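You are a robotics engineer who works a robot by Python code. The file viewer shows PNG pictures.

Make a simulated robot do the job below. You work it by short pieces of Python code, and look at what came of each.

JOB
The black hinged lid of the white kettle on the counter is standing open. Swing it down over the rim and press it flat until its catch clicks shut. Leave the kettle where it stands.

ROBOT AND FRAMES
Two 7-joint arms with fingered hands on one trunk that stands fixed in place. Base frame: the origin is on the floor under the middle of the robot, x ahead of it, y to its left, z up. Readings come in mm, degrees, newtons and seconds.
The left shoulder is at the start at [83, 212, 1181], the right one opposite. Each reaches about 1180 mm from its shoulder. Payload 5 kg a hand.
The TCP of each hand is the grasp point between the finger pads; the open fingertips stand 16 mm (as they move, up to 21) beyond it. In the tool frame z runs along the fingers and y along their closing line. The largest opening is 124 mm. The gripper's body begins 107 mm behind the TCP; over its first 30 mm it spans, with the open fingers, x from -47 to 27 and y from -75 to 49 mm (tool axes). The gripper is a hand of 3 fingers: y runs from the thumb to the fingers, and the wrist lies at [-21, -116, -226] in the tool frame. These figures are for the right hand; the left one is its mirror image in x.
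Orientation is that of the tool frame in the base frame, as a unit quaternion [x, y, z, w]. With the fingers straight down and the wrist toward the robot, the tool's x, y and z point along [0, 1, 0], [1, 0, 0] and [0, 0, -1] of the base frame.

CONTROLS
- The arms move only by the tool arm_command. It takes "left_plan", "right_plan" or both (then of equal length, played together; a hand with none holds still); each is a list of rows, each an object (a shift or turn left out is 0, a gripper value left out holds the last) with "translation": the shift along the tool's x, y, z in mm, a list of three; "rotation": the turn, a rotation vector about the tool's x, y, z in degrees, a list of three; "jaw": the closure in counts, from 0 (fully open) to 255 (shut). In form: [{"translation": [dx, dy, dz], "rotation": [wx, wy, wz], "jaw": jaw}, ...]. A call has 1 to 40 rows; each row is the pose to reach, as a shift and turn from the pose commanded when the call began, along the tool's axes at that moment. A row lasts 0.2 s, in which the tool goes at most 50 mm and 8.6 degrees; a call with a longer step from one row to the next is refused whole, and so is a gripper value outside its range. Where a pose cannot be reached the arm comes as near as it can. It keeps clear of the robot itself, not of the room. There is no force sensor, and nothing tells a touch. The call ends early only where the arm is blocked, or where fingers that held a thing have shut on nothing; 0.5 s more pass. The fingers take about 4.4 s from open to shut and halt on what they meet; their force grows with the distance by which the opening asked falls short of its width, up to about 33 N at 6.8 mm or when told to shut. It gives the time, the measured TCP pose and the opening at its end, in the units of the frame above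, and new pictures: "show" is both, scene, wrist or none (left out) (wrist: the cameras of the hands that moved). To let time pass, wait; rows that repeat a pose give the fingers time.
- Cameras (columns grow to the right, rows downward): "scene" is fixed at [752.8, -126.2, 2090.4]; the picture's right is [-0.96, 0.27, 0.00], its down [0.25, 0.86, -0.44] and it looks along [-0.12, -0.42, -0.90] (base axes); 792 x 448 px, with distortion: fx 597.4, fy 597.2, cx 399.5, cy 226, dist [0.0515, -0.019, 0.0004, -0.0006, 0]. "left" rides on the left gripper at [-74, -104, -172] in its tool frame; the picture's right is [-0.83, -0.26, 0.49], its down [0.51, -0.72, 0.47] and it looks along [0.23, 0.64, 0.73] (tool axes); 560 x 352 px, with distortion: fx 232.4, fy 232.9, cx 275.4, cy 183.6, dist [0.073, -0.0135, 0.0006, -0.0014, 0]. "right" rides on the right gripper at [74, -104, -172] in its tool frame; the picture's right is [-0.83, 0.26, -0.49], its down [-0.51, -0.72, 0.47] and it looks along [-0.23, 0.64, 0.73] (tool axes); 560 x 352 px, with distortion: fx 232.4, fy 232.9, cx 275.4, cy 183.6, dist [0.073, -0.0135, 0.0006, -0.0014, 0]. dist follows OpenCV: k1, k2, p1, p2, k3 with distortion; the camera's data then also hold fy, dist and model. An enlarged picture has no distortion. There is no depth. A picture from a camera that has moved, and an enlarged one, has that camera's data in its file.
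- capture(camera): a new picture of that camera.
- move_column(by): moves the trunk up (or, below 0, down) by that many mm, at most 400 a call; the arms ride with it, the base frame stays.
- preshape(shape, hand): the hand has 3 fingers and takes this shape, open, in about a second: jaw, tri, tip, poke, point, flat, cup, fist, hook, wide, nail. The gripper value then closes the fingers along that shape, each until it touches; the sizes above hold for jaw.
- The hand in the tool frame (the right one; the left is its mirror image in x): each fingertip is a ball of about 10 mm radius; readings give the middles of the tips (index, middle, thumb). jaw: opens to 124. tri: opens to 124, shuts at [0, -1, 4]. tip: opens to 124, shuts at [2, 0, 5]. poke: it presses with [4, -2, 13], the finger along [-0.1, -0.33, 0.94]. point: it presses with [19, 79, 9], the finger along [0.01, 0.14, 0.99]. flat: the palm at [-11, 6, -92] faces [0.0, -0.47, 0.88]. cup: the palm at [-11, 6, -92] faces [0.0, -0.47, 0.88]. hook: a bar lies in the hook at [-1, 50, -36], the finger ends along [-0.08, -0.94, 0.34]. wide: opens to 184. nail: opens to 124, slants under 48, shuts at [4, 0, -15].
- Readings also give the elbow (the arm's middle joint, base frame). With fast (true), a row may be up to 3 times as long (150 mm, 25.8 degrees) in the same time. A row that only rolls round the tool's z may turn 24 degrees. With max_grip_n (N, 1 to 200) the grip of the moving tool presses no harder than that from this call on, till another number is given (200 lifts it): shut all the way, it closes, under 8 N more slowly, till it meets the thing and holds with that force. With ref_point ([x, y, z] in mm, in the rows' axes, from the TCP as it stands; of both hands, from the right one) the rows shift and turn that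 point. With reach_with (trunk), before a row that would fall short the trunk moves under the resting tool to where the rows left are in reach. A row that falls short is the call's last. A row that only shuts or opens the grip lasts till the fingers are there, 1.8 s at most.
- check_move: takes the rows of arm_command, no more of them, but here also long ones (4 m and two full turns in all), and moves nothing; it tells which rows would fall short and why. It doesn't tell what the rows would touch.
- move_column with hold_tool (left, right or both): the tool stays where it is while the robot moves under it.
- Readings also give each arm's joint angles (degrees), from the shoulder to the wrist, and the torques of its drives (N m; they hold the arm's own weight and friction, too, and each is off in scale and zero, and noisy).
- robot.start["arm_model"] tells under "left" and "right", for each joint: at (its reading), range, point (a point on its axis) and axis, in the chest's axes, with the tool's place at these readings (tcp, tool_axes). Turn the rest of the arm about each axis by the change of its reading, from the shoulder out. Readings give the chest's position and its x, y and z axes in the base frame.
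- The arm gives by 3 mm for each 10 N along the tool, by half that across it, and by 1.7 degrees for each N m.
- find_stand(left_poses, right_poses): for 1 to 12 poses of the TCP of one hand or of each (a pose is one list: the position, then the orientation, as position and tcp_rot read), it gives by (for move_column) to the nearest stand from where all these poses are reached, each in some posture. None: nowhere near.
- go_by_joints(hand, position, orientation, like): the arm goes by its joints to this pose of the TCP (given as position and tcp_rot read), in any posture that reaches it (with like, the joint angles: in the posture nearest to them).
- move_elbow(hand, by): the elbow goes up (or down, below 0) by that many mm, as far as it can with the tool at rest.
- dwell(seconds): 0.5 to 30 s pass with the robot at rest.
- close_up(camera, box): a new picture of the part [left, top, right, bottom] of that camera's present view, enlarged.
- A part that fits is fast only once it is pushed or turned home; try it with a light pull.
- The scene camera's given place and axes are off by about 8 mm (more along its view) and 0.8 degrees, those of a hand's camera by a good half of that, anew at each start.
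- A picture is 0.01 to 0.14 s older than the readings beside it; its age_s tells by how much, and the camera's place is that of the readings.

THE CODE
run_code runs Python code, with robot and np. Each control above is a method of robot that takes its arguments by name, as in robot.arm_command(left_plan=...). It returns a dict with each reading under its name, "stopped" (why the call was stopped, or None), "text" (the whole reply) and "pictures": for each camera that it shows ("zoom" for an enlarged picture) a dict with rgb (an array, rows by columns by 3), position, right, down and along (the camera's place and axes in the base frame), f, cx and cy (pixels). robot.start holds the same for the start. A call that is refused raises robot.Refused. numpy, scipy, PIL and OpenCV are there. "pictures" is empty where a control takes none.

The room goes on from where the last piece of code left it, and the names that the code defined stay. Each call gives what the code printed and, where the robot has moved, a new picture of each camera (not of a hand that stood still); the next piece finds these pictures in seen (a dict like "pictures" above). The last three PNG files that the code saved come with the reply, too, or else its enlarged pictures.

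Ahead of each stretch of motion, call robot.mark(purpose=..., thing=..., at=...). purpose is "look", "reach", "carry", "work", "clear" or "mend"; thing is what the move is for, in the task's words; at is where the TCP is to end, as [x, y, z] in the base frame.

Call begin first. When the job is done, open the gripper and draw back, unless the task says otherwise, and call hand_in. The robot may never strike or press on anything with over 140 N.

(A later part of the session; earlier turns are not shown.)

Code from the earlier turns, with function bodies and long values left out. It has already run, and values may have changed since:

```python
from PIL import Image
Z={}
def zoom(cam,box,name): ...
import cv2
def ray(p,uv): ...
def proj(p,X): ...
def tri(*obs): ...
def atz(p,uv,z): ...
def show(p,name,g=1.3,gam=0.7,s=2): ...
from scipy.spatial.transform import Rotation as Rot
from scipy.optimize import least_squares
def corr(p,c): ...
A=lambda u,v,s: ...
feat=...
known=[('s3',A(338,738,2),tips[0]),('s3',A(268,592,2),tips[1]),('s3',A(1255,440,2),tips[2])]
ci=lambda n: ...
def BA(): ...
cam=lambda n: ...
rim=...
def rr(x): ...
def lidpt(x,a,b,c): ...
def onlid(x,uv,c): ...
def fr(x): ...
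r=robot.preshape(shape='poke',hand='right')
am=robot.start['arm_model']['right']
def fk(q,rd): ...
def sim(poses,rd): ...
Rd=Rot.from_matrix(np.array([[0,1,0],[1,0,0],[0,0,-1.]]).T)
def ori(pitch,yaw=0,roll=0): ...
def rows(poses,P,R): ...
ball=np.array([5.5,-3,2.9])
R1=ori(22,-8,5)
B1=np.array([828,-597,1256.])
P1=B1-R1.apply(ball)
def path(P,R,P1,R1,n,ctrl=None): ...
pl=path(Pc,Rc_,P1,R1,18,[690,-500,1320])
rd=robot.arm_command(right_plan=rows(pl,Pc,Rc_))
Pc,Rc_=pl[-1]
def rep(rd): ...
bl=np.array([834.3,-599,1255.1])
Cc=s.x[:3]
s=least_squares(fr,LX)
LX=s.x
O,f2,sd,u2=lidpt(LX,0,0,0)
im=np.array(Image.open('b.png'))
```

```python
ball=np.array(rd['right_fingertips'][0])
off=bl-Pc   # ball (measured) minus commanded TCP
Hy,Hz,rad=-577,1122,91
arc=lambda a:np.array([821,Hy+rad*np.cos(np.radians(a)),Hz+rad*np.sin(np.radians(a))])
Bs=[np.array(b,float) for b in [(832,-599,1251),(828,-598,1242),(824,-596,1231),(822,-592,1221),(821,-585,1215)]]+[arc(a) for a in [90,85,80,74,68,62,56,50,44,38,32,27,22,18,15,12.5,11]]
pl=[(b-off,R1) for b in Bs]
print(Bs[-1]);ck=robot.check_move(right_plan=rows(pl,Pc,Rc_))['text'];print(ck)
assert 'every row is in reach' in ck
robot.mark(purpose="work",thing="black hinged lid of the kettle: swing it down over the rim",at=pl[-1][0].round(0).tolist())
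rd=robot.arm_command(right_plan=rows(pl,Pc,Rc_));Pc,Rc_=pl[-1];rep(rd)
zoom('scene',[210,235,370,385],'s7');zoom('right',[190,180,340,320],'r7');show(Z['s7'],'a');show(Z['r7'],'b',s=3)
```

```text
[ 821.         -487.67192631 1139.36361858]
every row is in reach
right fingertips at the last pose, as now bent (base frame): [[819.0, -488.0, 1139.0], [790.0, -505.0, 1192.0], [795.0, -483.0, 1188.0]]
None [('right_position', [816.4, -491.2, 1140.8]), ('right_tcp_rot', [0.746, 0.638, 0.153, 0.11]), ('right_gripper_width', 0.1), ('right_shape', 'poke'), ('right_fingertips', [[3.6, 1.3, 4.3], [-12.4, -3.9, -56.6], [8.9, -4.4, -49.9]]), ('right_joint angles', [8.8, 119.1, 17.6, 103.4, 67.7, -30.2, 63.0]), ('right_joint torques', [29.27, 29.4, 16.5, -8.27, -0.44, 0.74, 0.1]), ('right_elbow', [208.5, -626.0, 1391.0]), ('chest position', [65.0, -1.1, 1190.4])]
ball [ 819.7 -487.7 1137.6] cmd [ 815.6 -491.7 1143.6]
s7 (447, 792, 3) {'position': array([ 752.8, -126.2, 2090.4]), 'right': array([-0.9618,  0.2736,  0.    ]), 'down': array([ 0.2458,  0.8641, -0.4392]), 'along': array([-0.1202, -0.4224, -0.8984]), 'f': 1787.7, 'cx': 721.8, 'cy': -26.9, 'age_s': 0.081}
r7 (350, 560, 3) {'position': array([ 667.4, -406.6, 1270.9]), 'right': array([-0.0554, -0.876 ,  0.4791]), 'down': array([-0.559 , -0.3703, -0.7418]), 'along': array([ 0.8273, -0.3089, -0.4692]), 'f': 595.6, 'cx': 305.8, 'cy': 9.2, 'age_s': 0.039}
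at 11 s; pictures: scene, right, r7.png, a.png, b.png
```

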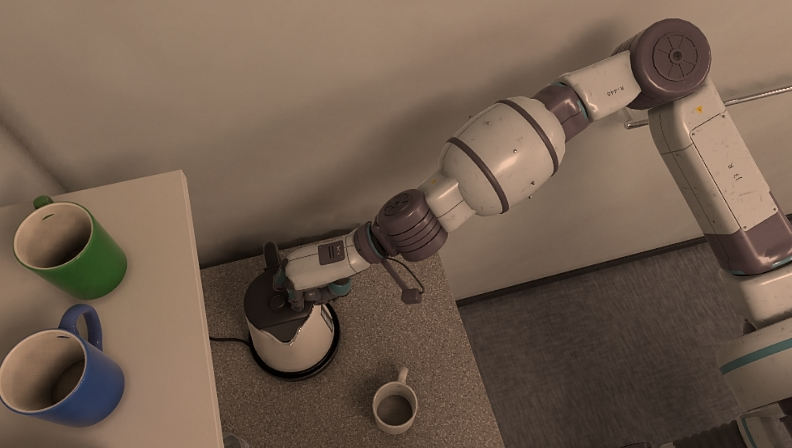

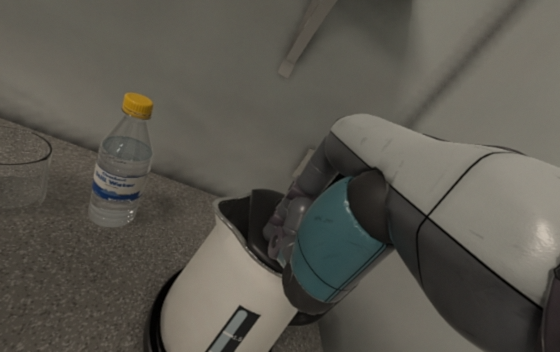

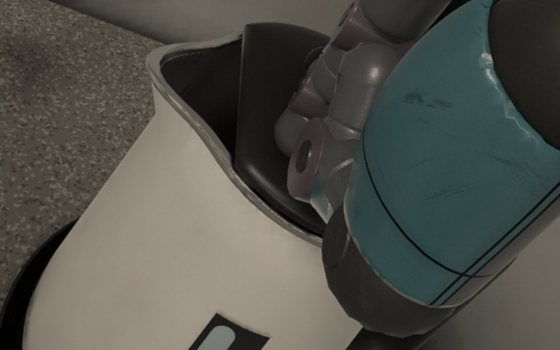

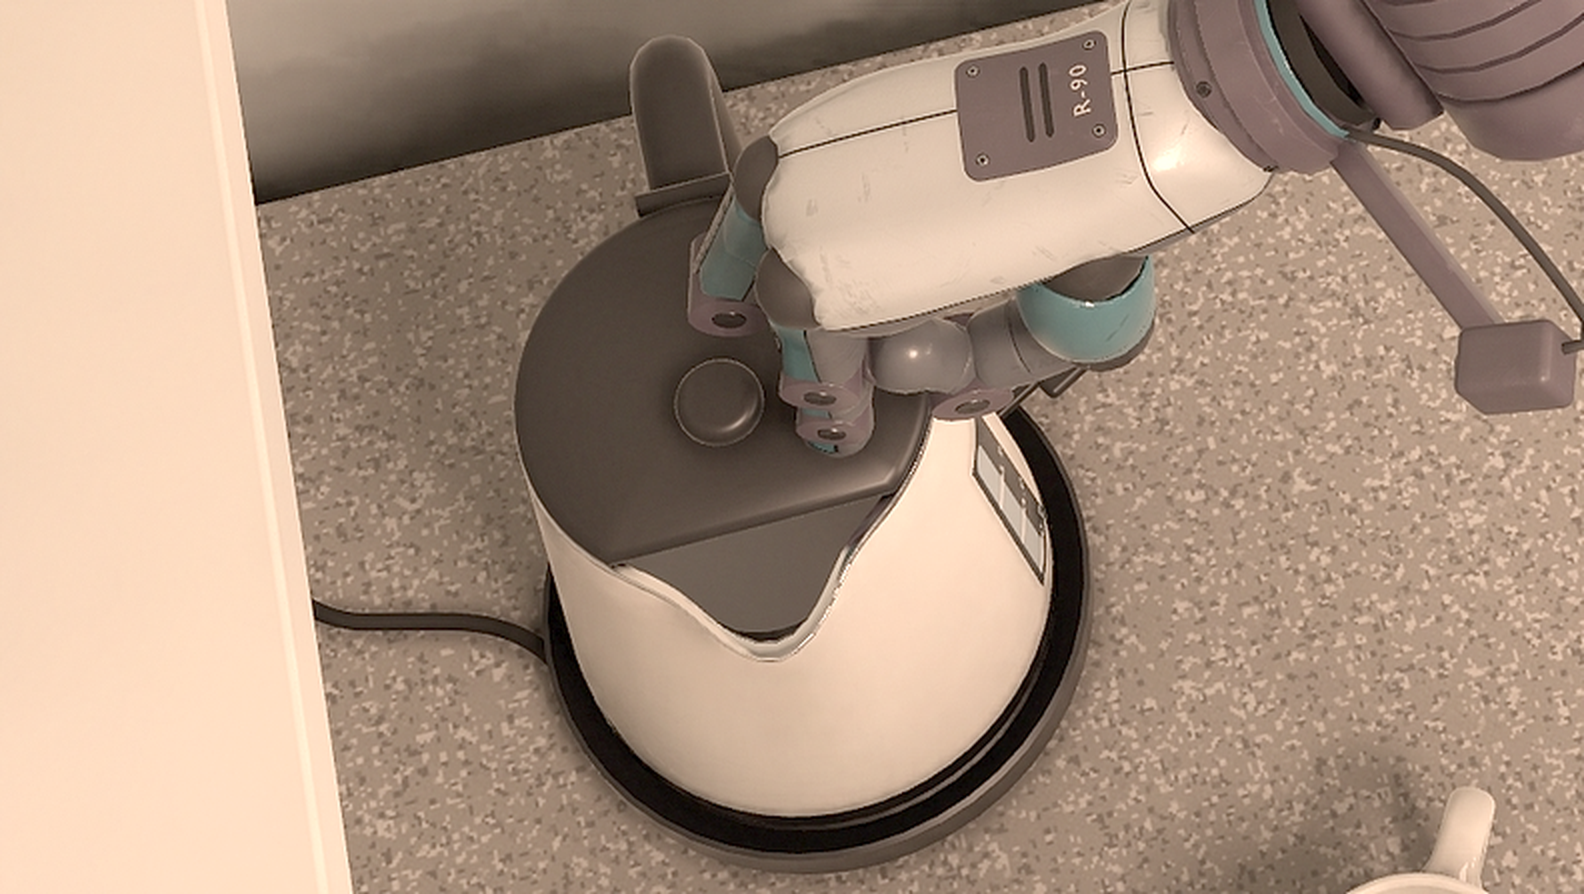

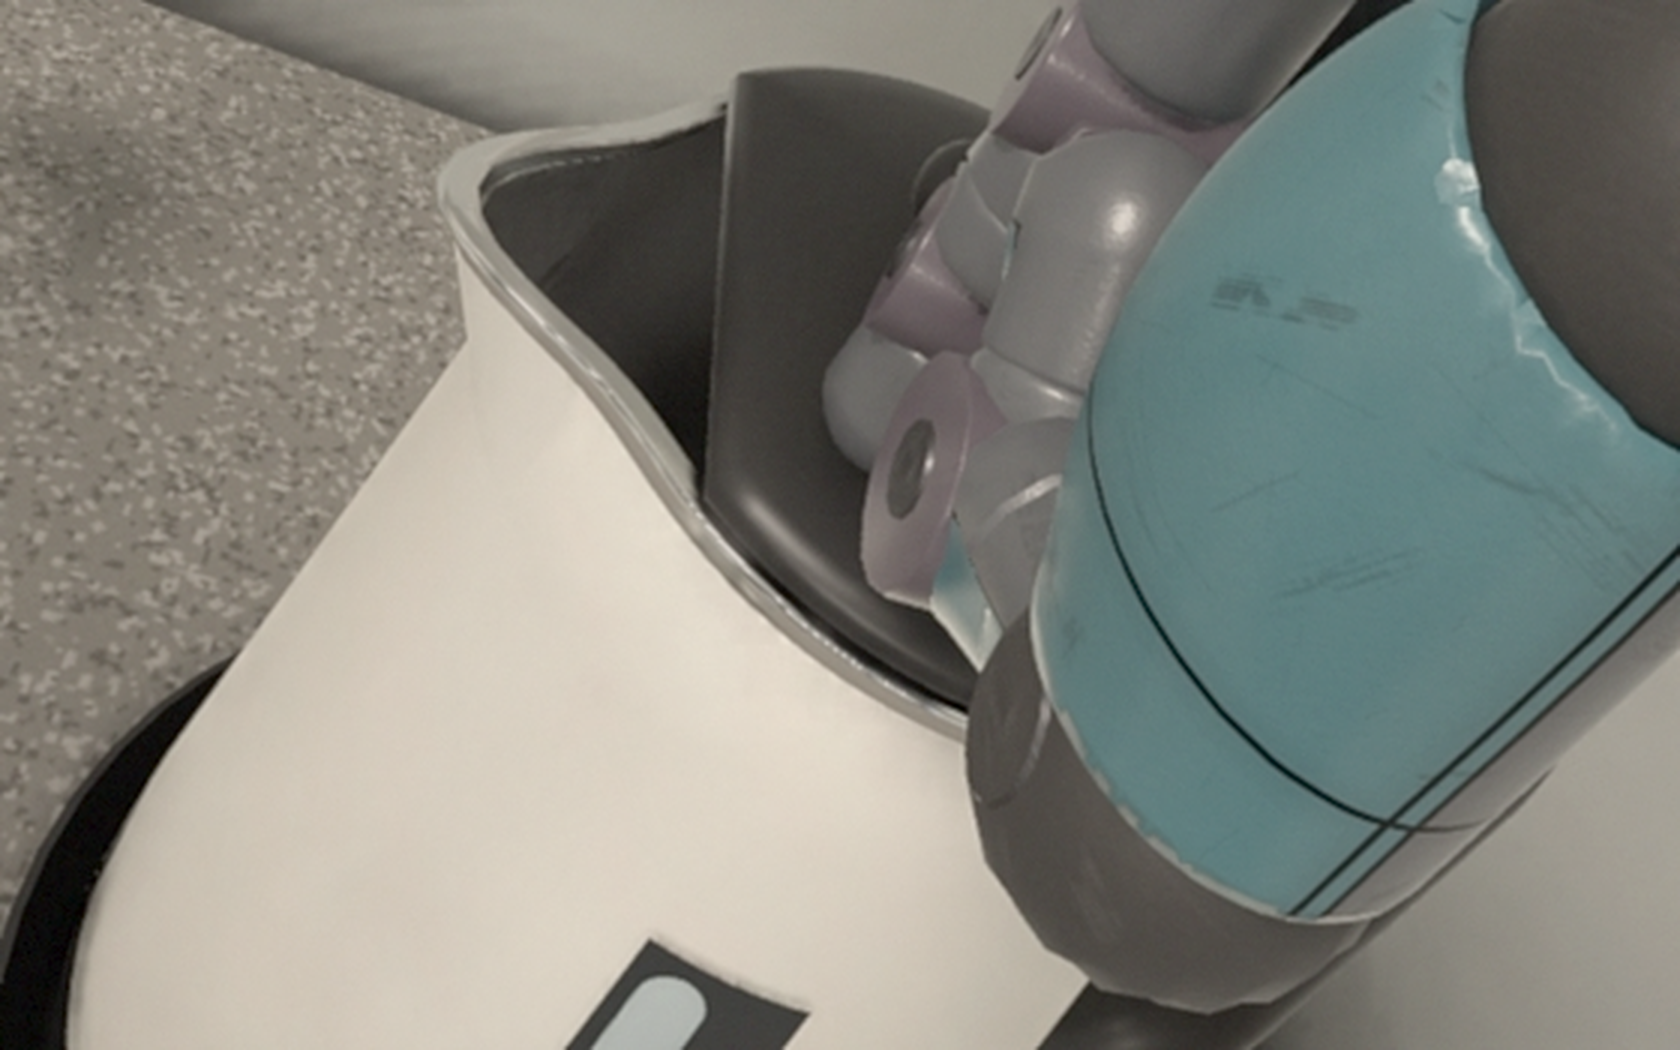

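```python
zoom('scene',[240,290,320,350],'s8');zoom('right',[225,215,295,280],'r8')
def force(rd,ref):
    q=np.array(rd['right_joint angles'],float)
    J=np.stack([(fk(q+np.eye(7)[i]*.01,rd)[0]-fk(q,rd)[0])/np.radians(.01)/1000 for i in range(7)],1)
    dt=np.array(rd['right_joint torques'])-np.array(ref['right_joint torques'])
    w=1/np.array([1,1,.5,.5,.15,.15,.1])
    return np.linalg.lstsq(J.T*w[:,None],dt*w,rcond=None)[0].round(1)
ref=rd
pl=[(Pc+[0,0,-d],R1) for d in (1.5,3.5,5.5,7.5,9)]
robot.mark(purpose="work",thing="black hinged lid of the kettle: press it flat until its catch clicks",at=pl[-1][0].round(0).tolist())
rd=robot.arm_command(right_plan=rows(pl,Pc,Rc_));Pc,Rc_=pl[-1];rep(rd);print('F',force(rd,ref))
zoom('scene',[240,290,320,350],'s9');zoom('right',[225,215,295,280],'r9')
show({'rgb':np.vstack([Z['s8']['rgb'],Z['s9']['rgb']])},'a',s=1);show({'rgb':np.vstack([Z['r8']['rgb'],Z['r9']['rgb']])},'b',s=2)
```

```text
s8 (447, 792, 3) {'position': array([ 752.8, -126.2, 2090.4]), 'right': array([-0.9618,  0.2736,  0.    ]), 'down': array([ 0.2458,  0.8641, -0.4392]), 'along': array([-0.1202, -0.4224, -0.8984]), 'f': 4457.2, 'cx': 1283.8, 'cy': -475.5, 'age_s': 0.081}
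r8 (350, 560, 3) {'position': array([ 667.4, -406.6, 1270.9]), 'right': array([-0.0554, -0.876 ,  0.4791]), 'down': array([-0.559 , -0.3703, -0.7418]), 'along': array([ 0.8273, -0.3089, -0.4692]), 'f': 1274.7, 'cx': 363.7, 'cy': -170.9, 'age_s': 0.039}
None [('right_position', [814.2, -491.3, 1140.2]), ('right_tcp_rot', [0.745, 0.638, 0.157, 0.115]), ('right_gripper_width', 0.1), ('right_shape', 'poke'), ('right_fingertips', [[3.7, 1.6, 4.1], [-12.4, -3.9, -56.6], [8.9, -4.4, -49.9]]), ('right_joint angles', [8.6, 118.5, 17.8, 103.8, 66.0, -30.2, 64.1]), ('right_joint torques', [20.16, 25.51, 10.78, -4.01, 0.39, -0.4, -0.12]), ('right_elbow', [205.0, -623.9, 1388.2]), ('chest position', [65.4, 1.2, 1191.6])]
ball [ 817.7 -487.8 1137.3] cmd [ 815.6 -491.7 1134.6]
F [ -1.6   1.4 -10.9]
s9 (447, 792, 3) {'position': array([ 752.8, -126.2, 2090.4]), 'right': array([-0.9618,  0.2736,  0.    ]), 'down': array([ 0.2458,  0.8641, -0.4392]), 'along': array([-0.1202, -0.4224, -0.8984]), 'f': 4457.2, 'cx': 1283.8, 'cy': -475.5, 'age_s': 0.071}
r9 (350, 560, 3) {'position': array([ 664.8, -407.2, 1267.9]), 'right': array([-0.059 , -0.8758,  0.4791]), 'down': array([-0.5514, -0.3715, -0.7469]), 'along': array([ 0.8322, -0.3082, -0.461 ]), 'f': 1274.7, 'cx': 363.7, 'cy': -170.9, 'age_s': 0.029}
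at 12 s; pictures: scene, r9.png, a.png, b.png
```

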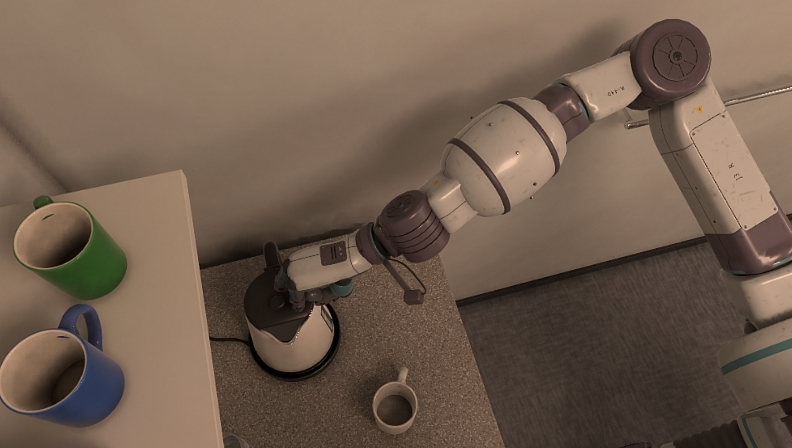

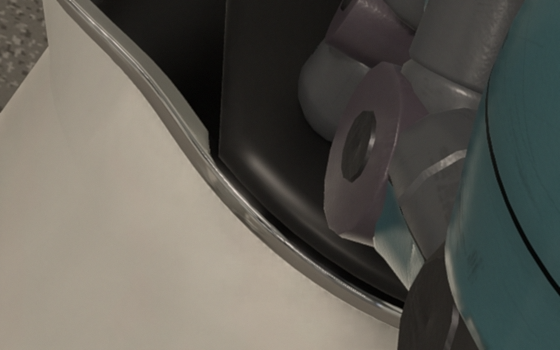

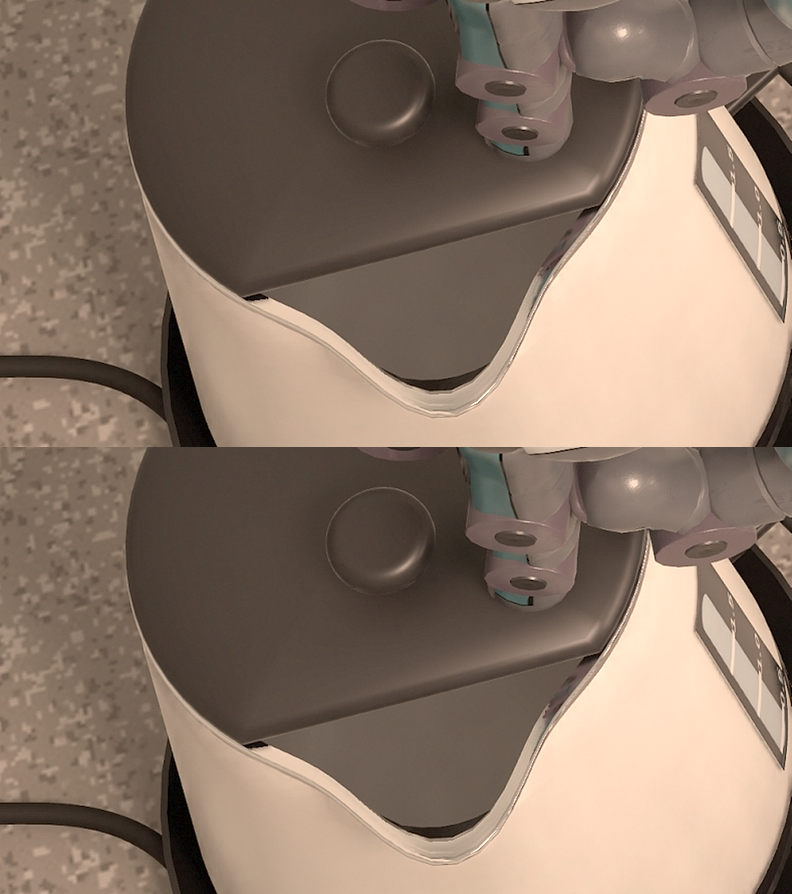

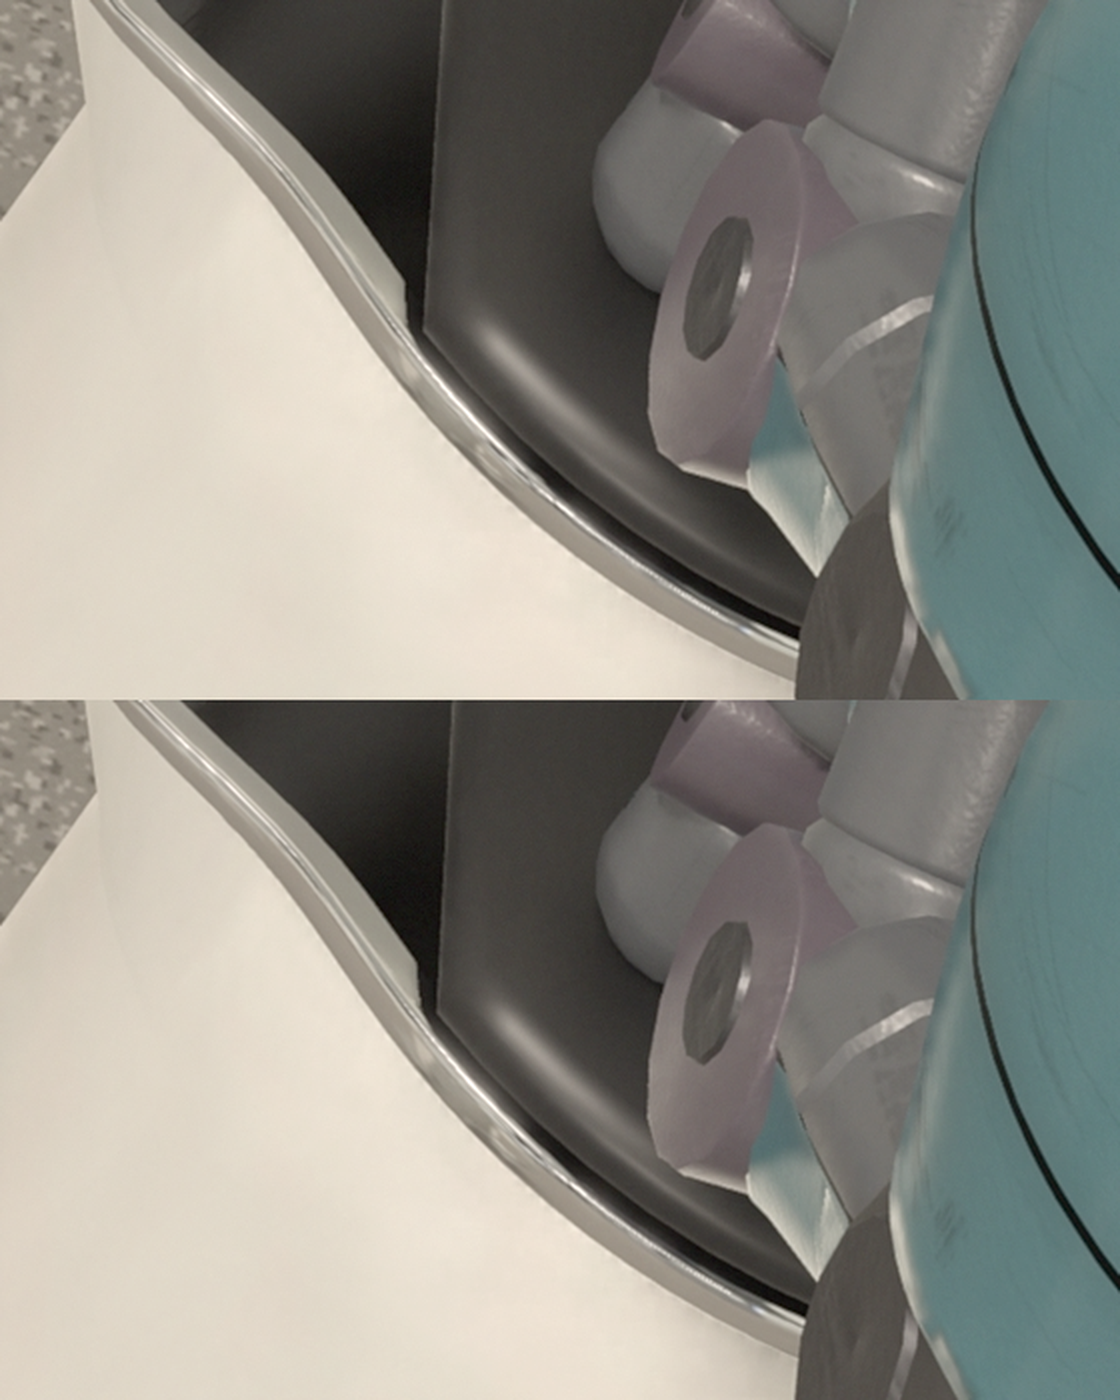

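```python
print('far',tri((cam('s7'),A(608,566,2)),(cam('r7'),A(737,76,3))))
print('near',tri((cam('s8'),A(601,205,1)),(cam('r8'),A(425,331,2))))
print('rim far (seal end)',tri((cam('s8'),A(268,297,1)),(cam('r7'),A(724,116,3))))
print('rim near (seal end)',tri((cam('s8'),A(580,213,1)),(cam('r8'),A(404,279,2))))
print('spout',tri((cam('s8'),A(442,413,1)),(cam('r7'),A(452,180,3))))
for z in (1118,1122,1126): print('hinge',atz(cam('s7'),A(638,204,2),z))
g=lambda n,b:cv2.cvtColor(Z[n]['rgb'],cv2.COLOR_RGB2GRAY).astype(np.float32)[b[1]:b[3],b[0]:b[2]]
for nm,b in dict(knob=(310,25,450,165),edge=(300,215,520,290),spout=(350,340,540,440)).items():
    W=np.eye(2,3,dtype=np.float32);print(nm,cv2.findTransformECC(g('s8',b),g('s9',b),W,cv2.MOTION_TRANSLATION)[1][:,2])
zoom('right',[225,175,285,215],'r10');show(Z['r10'],'a',s=2)
zoom('right',[238,235,288,280],'r11');show(Z['r11'],'b',g=1.6,gam=.5,s=2)
```

```text
far (array([ 888.5, -469.4, 1127.1]), [np.float64(0.6), np.float64(0.6)])
near (array([ 807.5, -469. , 1126.5]), [np.float64(0.2), np.float64(0.2)])
rim far (seal end) (array([ 883.4, -469.3, 1123. ]), [np.float64(0.7), np.float64(0.7)])
rim near (seal end) (array([ 812.4, -467.8, 1126.3]), [np.float64(0.4), np.float64(0.4)])
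spout (array([ 851.2, -433.6, 1121. ]), [np.float64(0.6), np.float64(0.6)])
hinge [ 863.2 -577.9 1118. ]
hinge [ 862.7 -576.1 1122. ]
hinge [ 862.3 -574.2 1126. ]
knob [0.38784105 0.4953272 ]
edge [0.2181767  0.46346915]
spout [0.317704   0.44082877]
r10 (350, 560, 3) {'position': array([ 664.8, -407.2, 1267.9]), 'right': array([-0.059 , -0.8758,  0.4791]), 'down': array([-0.5514, -0.3715, -0.7469]), 'along': array([ 0.8322, -0.3082, -0.461 ]), 'f': 2038.0, 'cx': 458.1, 'cy': 75.4, 'age_s': 0.029}
r11 (350, 560, 3) {'position': array([ 664.8, -407.2, 1267.9]), 'right': array([-0.059 , -0.8758,  0.4791]), 'down': array([-0.5514, -0.3715, -0.7469]), 'along': array([ 0.8322, -0.3082, -0.461 ]), 'f': 1848.0, 'cx': 377.8, 'cy': -405.1, 'age_s': 0.029}
at 12 s; pictures: a.png, r11.png, b.png
```

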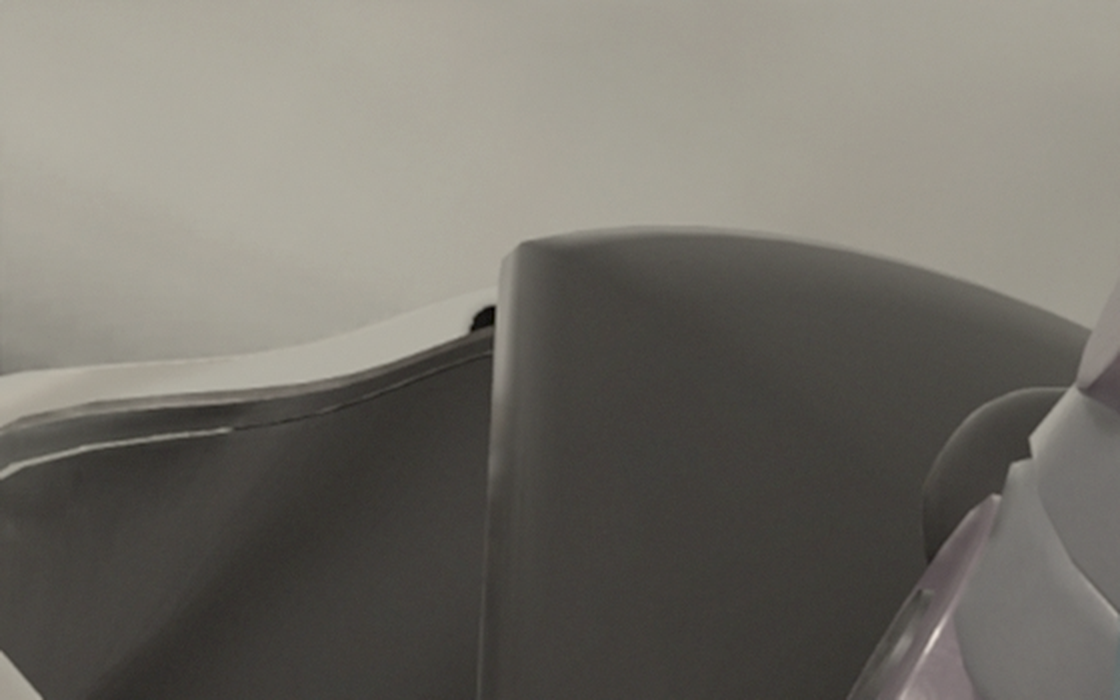

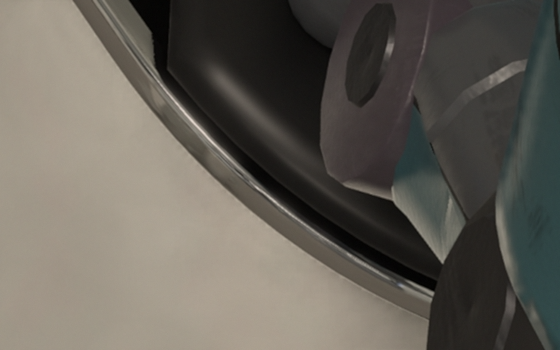

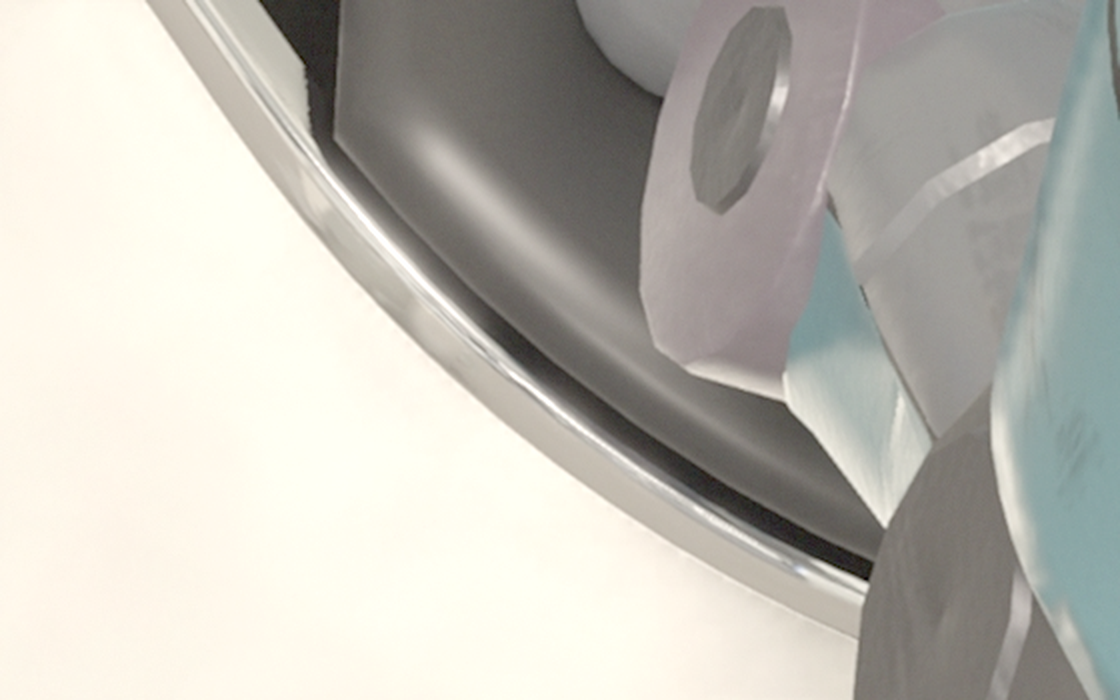

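```python
pl=[(Pc+[d*.25,0,-d],R1) for d in (2,4.5,7,8)]
robot.mark(purpose="work",thing="black hinged lid of the kettle: press it flat until its catch clicks",at=pl[-1][0].round(0).tolist())
rd=robot.arm_command(right_plan=rows(pl,Pc,Rc_));Pc,Rc_=pl[-1];rep(rd);print('F',force(rd,ref))
zoom('scene',[240,290,320,350],'s12');zoom('right',[238,235,288,280],'r12');show(Z['r12'],'b',g=1.6,gam=.5,s=2)
def shift(a,b_):
    for nm,b in dict(knob=(310,25,450,165),edge=(300,215,520,290),spout=(350,340,540,440)).items():
        W=np.eye(2,3,dtype=np.float32);print(nm,cv2.findTransformECC(g(a,b),g(b_,b),W,cv2.MOTION_TRANSLATION)[1][:,2])
shift('s8','s12')
```

```text
None [('right_position', [816.1, -491.9, 1140.4]), ('right_tcp_rot', [0.745, 0.638, 0.159, 0.118]), ('right_gripper_width', 0.1), ('right_shape', 'poke'), ('right_fingertips', [[3.7, 1.6, 4.1], [-12.4, -3.9, -56.6], [9.4, -4.9, -50.1]]), ('right_joint angles', [8.1, 118.3, 18.2, 103.9, 64.5, -30.1, 65.2]), ('right_joint torques', [11.72, 23.96, 4.94, -0.09, 1.45, -0.75, -0.25]), ('right_elbow', [207.3, -626.9, 1383.9]), ('chest position', [62.0, 0.1, 1192.0])]
ball [ 819.7 -488.4 1137.5] cmd [ 817.6 -491.7 1126.6]
F [  1.3   4.5 -22.9]
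s12 (447, 792, 3) {'position': array([ 752.8, -126.2, 2090.4]), 'right': array([-0.9618,  0.2736,  0.    ]), 'down': array([ 0.2458,  0.8641, -0.4392]), 'along': array([-0.1202, -0.4224, -0.8984]), 'f': 4457.2, 'cx': 1283.8, 'cy': -475.5, 'age_s': 0.101}
r12 (350, 560, 3) {'position': array([ 664.8, -405.2, 1265.9]), 'right': array([-0.0655, -0.8744,  0.4806]), 'down': array([-0.545 , -0.3722, -0.7513]), 'along': array([ 0.8359, -0.3111, -0.4523]), 'f': 1848.0, 'cx': 377.8, 'cy': -405.1, 'age_s': 0.026}
knob [-0.01238858  1.5625125 ]
edge [-0.2545096  1.5656023]
spout [-0.14492022  1.5926    ]
at 13 s; pictures: scene, s12.png, r12.png, b.png
```

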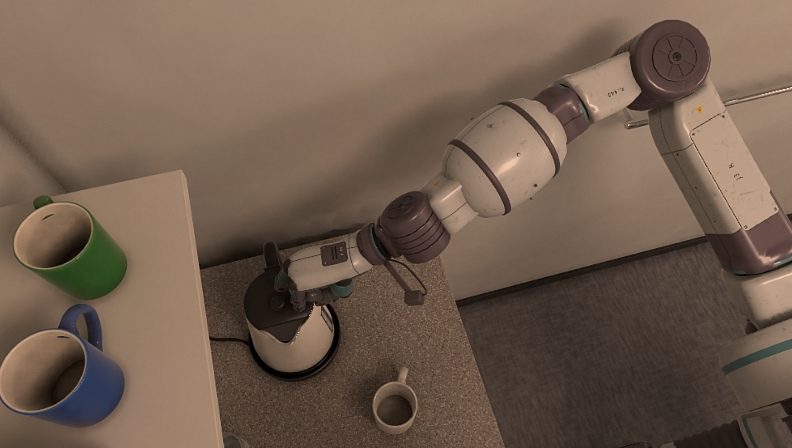

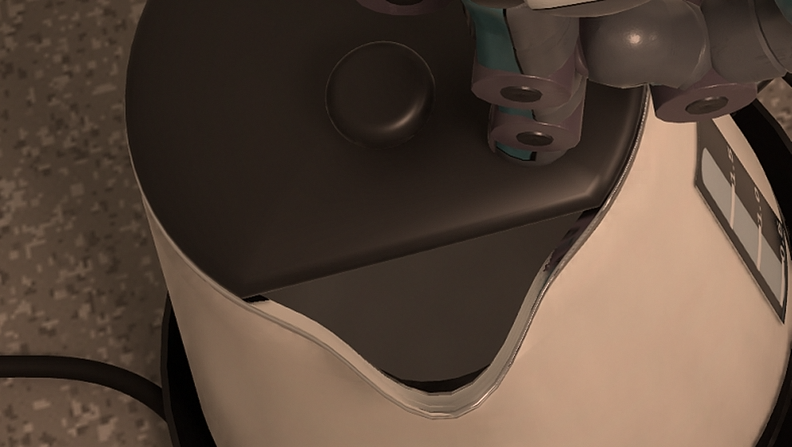

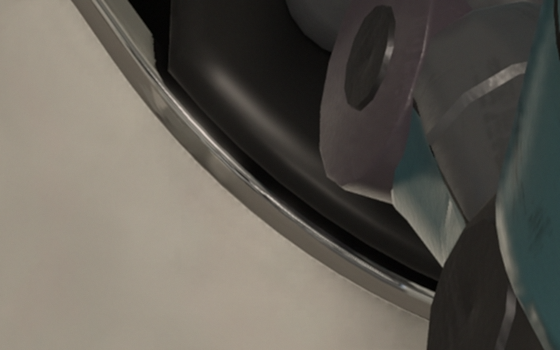

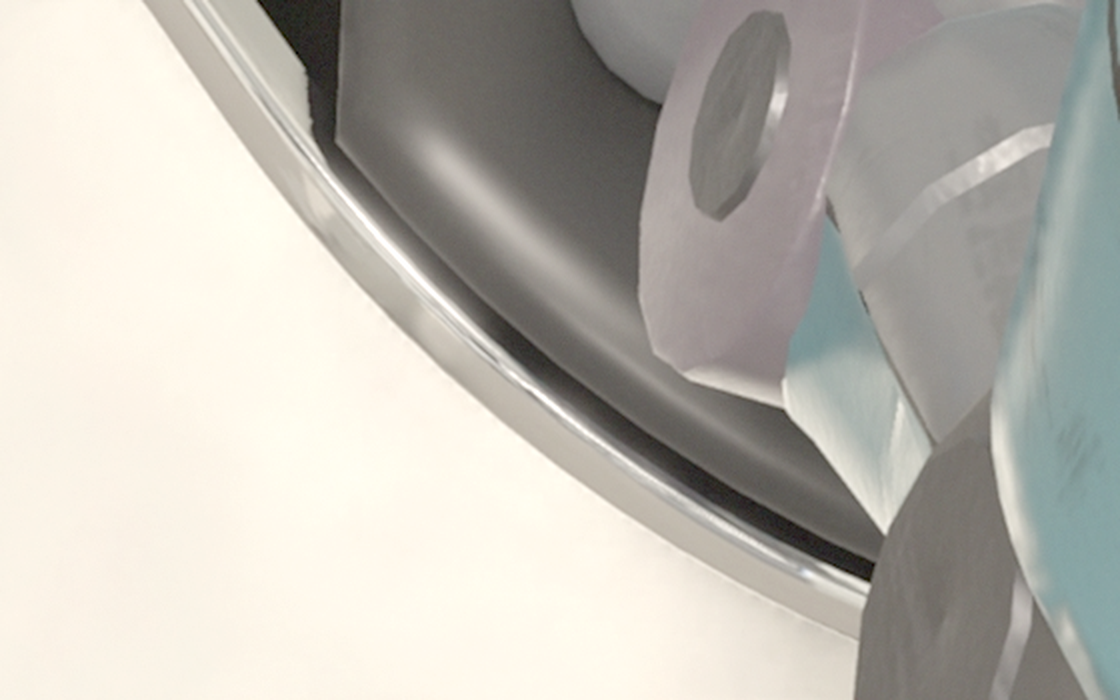

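```python
Pa=Pc+[0,0,22]
Pe=np.array([700,-480,1255.]);ct=Pa+[0,0,75]
pl=[(Pc+[0,0,d],R1) for d in (4,12,22)]+[((1-s)**2*Pa+2*s*(1-s)*ct+s*s*Pe,R1) for s in (.1,.24,.41,.58,.74,.87,.96,1)]
robot.mark(purpose="clear",thing="black hinged lid of the kettle",at=Pe.tolist())
rd=robot.arm_command(right_plan=rows(pl,Pc,Rc_));Pc,Rc_=pl[-1];rep(rd)
zoom('scene',[240,290,320,350],'s13');shift('s8','s13')
zoom('scene',[200,225,380,395],'s14');zoom('right',[205,165,315,290],'r14');show(Z['s14'],'a');show(Z['r14'],'b',s=3)
```

```text
None [('right_position', [698.6, -479.5, 1253.8]), ('right_tcp_rot', [0.746, 0.638, 0.155, 0.111]), ('right_gripper_width', 0.1), ('right_shape', 'poke'), ('right_fingertips', [[4.8, 0.9, 3.4], [-12.4, -3.9, -56.6], [9.4, -4.9, -50.1]]), ('right_joint angles', [37.7, 112.7, 8.6, 114.4, 79.8, -45.9, 50.9]), ('right_joint torques', [20.04, 32.22, 16.65, -8.7, -0.56, 1.04, 0.04]), ('right_elbow', [96.7, -651.3, 1373.9]), ('chest position', [65.7, 0.5, 1191.1])]
ball [ 701.4 -474.8 1251.4] cmd [ 700. -480. 1255.]
s13 (447, 792, 3) {'position': array([ 752.8, -126.2, 2090.4]), 'right': array([-0.9618,  0.2736,  0.    ]), 'down': array([ 0.2458,  0.8641, -0.4392]), 'along': array([-0.1202, -0.4224, -0.8984]), 'f': 4457.2, 'cx': 1283.8, 'cy': -475.5, 'age_s': 0.079}
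knob [0.43001243 0.41077566]
edge [-1.2559078  1.0238448]
spout [-0.59465986  0.80856305]
s14 (447, 792, 3) {'position': array([ 752.8, -126.2, 2090.4]), 'right': array([-0.9618,  0.2736,  0.    ]), 'down': array([ 0.2458,  0.8641, -0.4392]), 'along': array([-0.1202, -0.4224, -0.8984]), 'f': 1577.1, 'cx': 683.2, 'cy': 2.7, 'age_s': 0.079}
r14 (350, 560, 3) {'position': array([ 550.4, -395.3, 1381.7]), 'right': array([-0.0563, -0.8759,  0.4791]), 'down': array([-0.5569, -0.3707, -0.7432]), 'along': array([ 0.8286, -0.3087, -0.467 ]), 'f': 661.1, 'cx': 323.0, 'cy': 52.6, 'age_s': 0.037}
at 16 s; pictures: scene, right, left, r14.png, a.png, b.png
```

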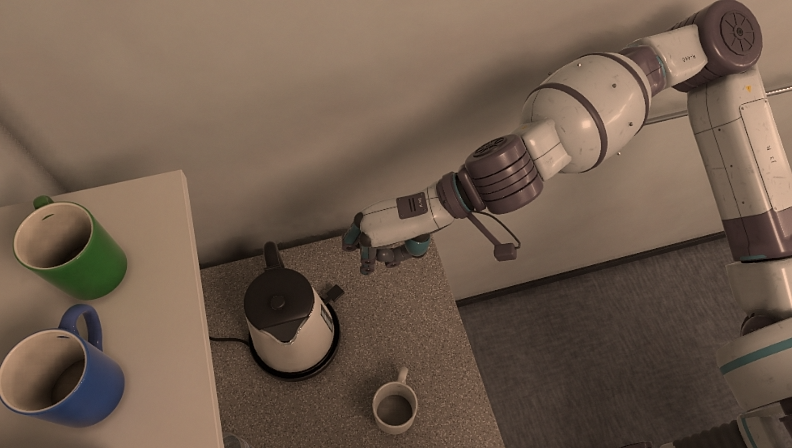

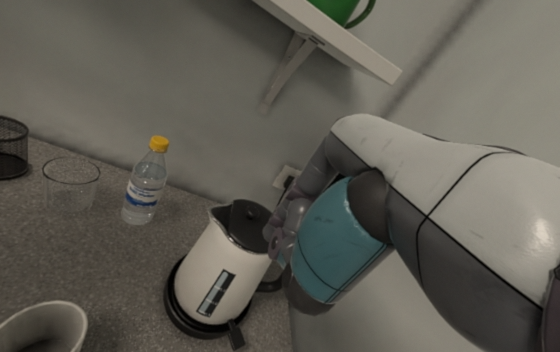

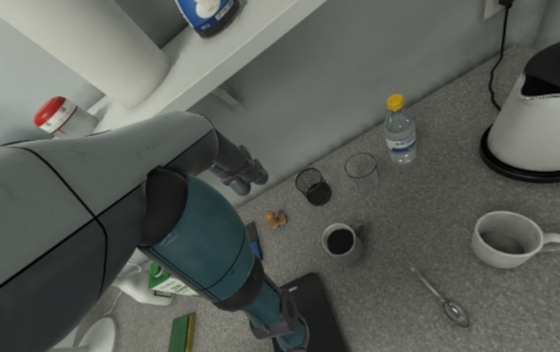

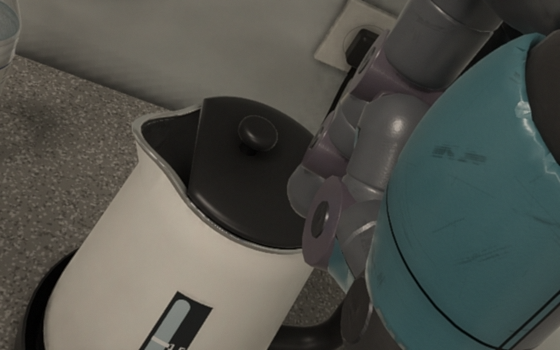

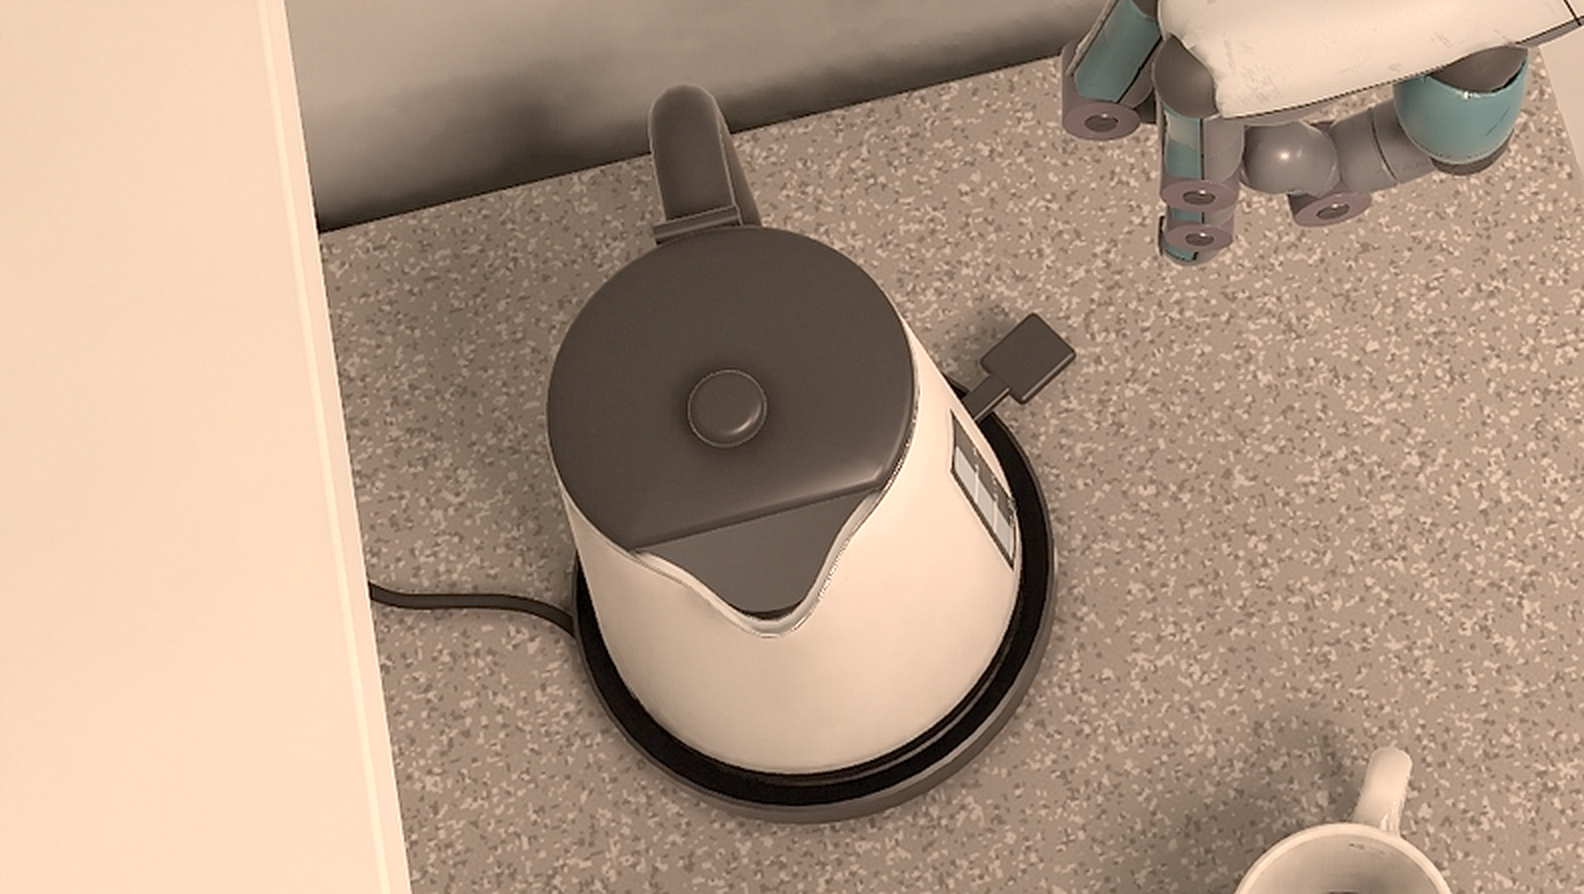

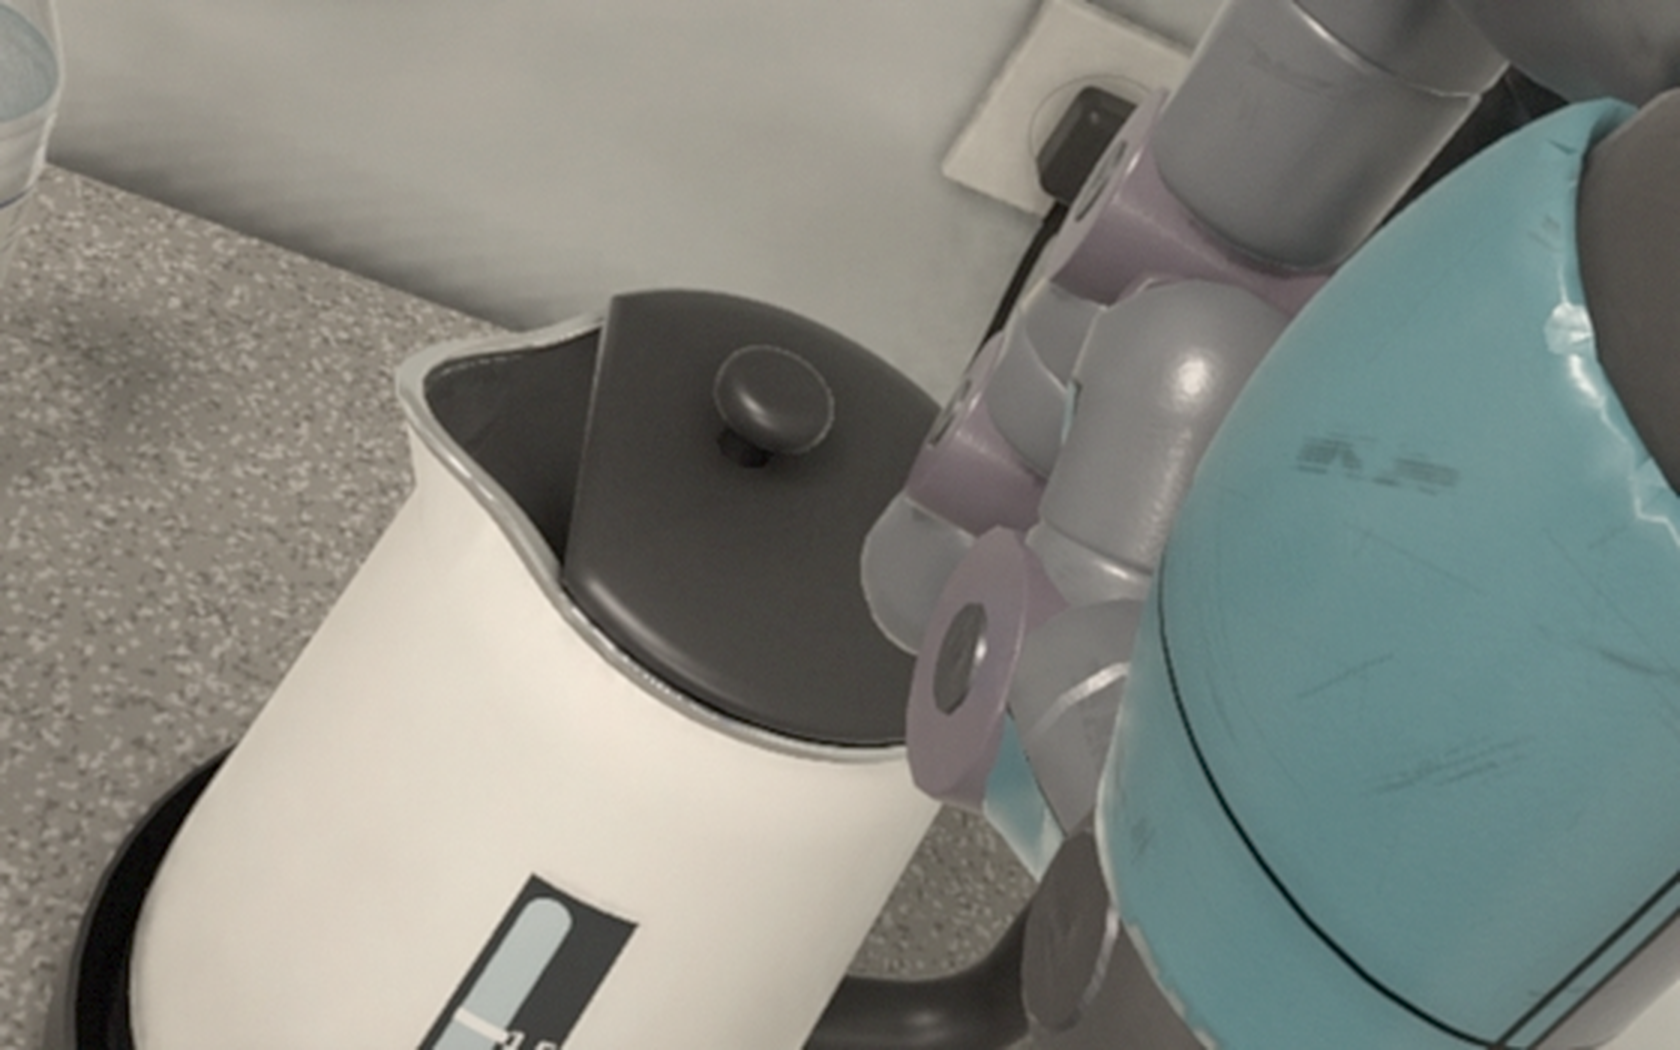

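```python
robot.mark(purpose="clear",thing="black hinged lid of the kettle",at=Pe.tolist())
rd=robot.preshape(shape='jaw',hand='right');rep(rd)
zoom('scene',[240,290,320,350],'s15');shift('s13','s15')
zoom('left',[470,20,560,130],'l15')
```

```text
None [('right_position', [700.7, -479.5, 1254.6]), ('right_tcp_rot', [0.746, 0.639, 0.153, 0.11]), ('right_gripper_width', 111.3), ('right_shape', 'jaw'), ('right_fingertips', [[8.4, 66.5, 6.2], [-15.8, 62.5, 4.8], [-1.0, -68.7, 3.6]]), ('right_joint angles', [37.5, 112.8, 8.7, 114.2, 80.0, -45.9, 50.8]), ('right_joint torques', [20.58, 31.71, 16.38, -8.5, -0.71, 1.12, 0.1]), ('right_elbow', [96.2, -649.3, 1373.7]), ('chest position', [65.9, 0.6, 1191.1])]
ball [ 765.3 -481.6 1273.5] cmd [ 700. -480. 1255.]
s15 (447, 792, 3) {'position': array([ 752.8, -126.2, 2090.4]), 'right': array([-0.9618,  0.2736,  0.    ]), 'down': array([ 0.2458,  0.8641, -0.4392]), 'along': array([-0.1202, -0.4224, -0.8984]), 'f': 4457.2, 'cx': 1283.8, 'cy': -475.5, 'age_s': 0.094}
knob [ 0.01073835 -0.02634939]
edge [-0.01610759 -0.01804522]
spout [-0.00466397 -0.00055571]
l15 (350, 560, 3) {'position': array([ 587.9, -117. , 1545.3]), 'right': array([-0.2617, -0.8304, -0.492 ]), 'down': array([-0.7221,  0.5067, -0.4711]), 'along': array([ 0.6404,  0.232 , -0.7321]), 'f': 781.8, 'cx': -392.9, 'cy': 518.5, 'age_s': 0.044}
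at 17 s; pictures: scene, right, s15.png, l15.png
```

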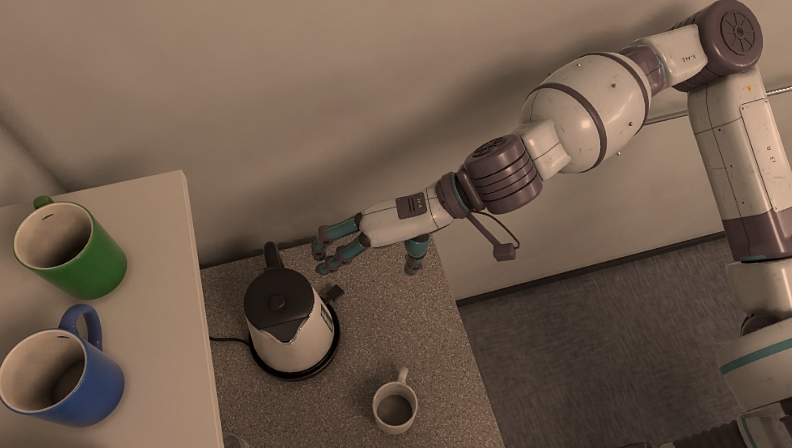

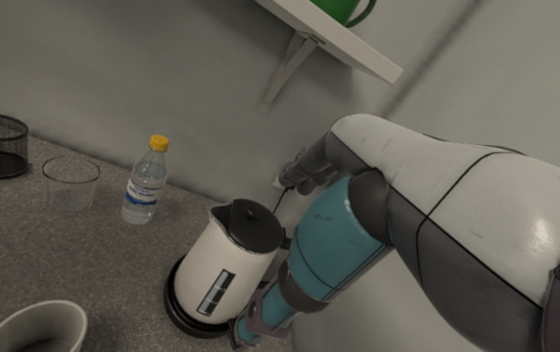

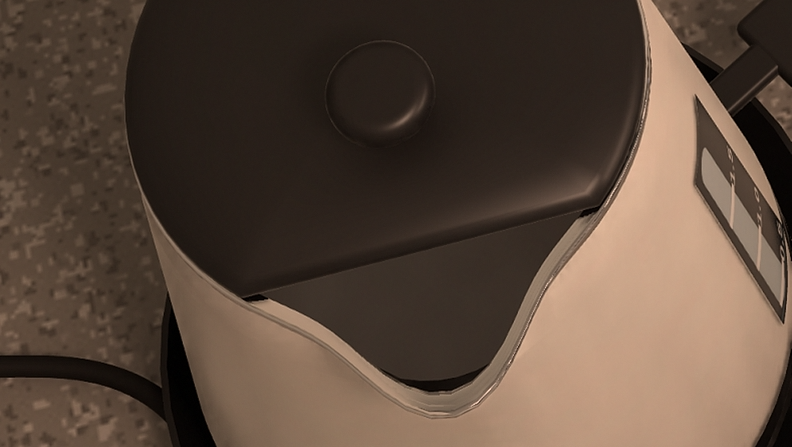

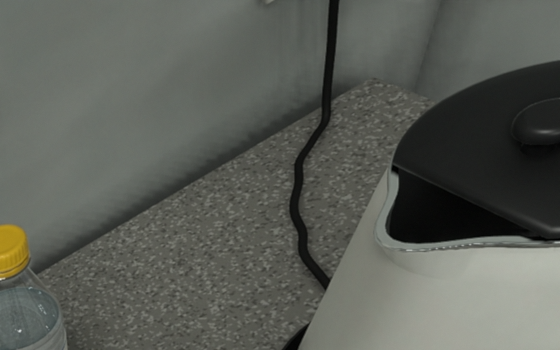

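Request:
hand_in()

```text
Handed in.
```

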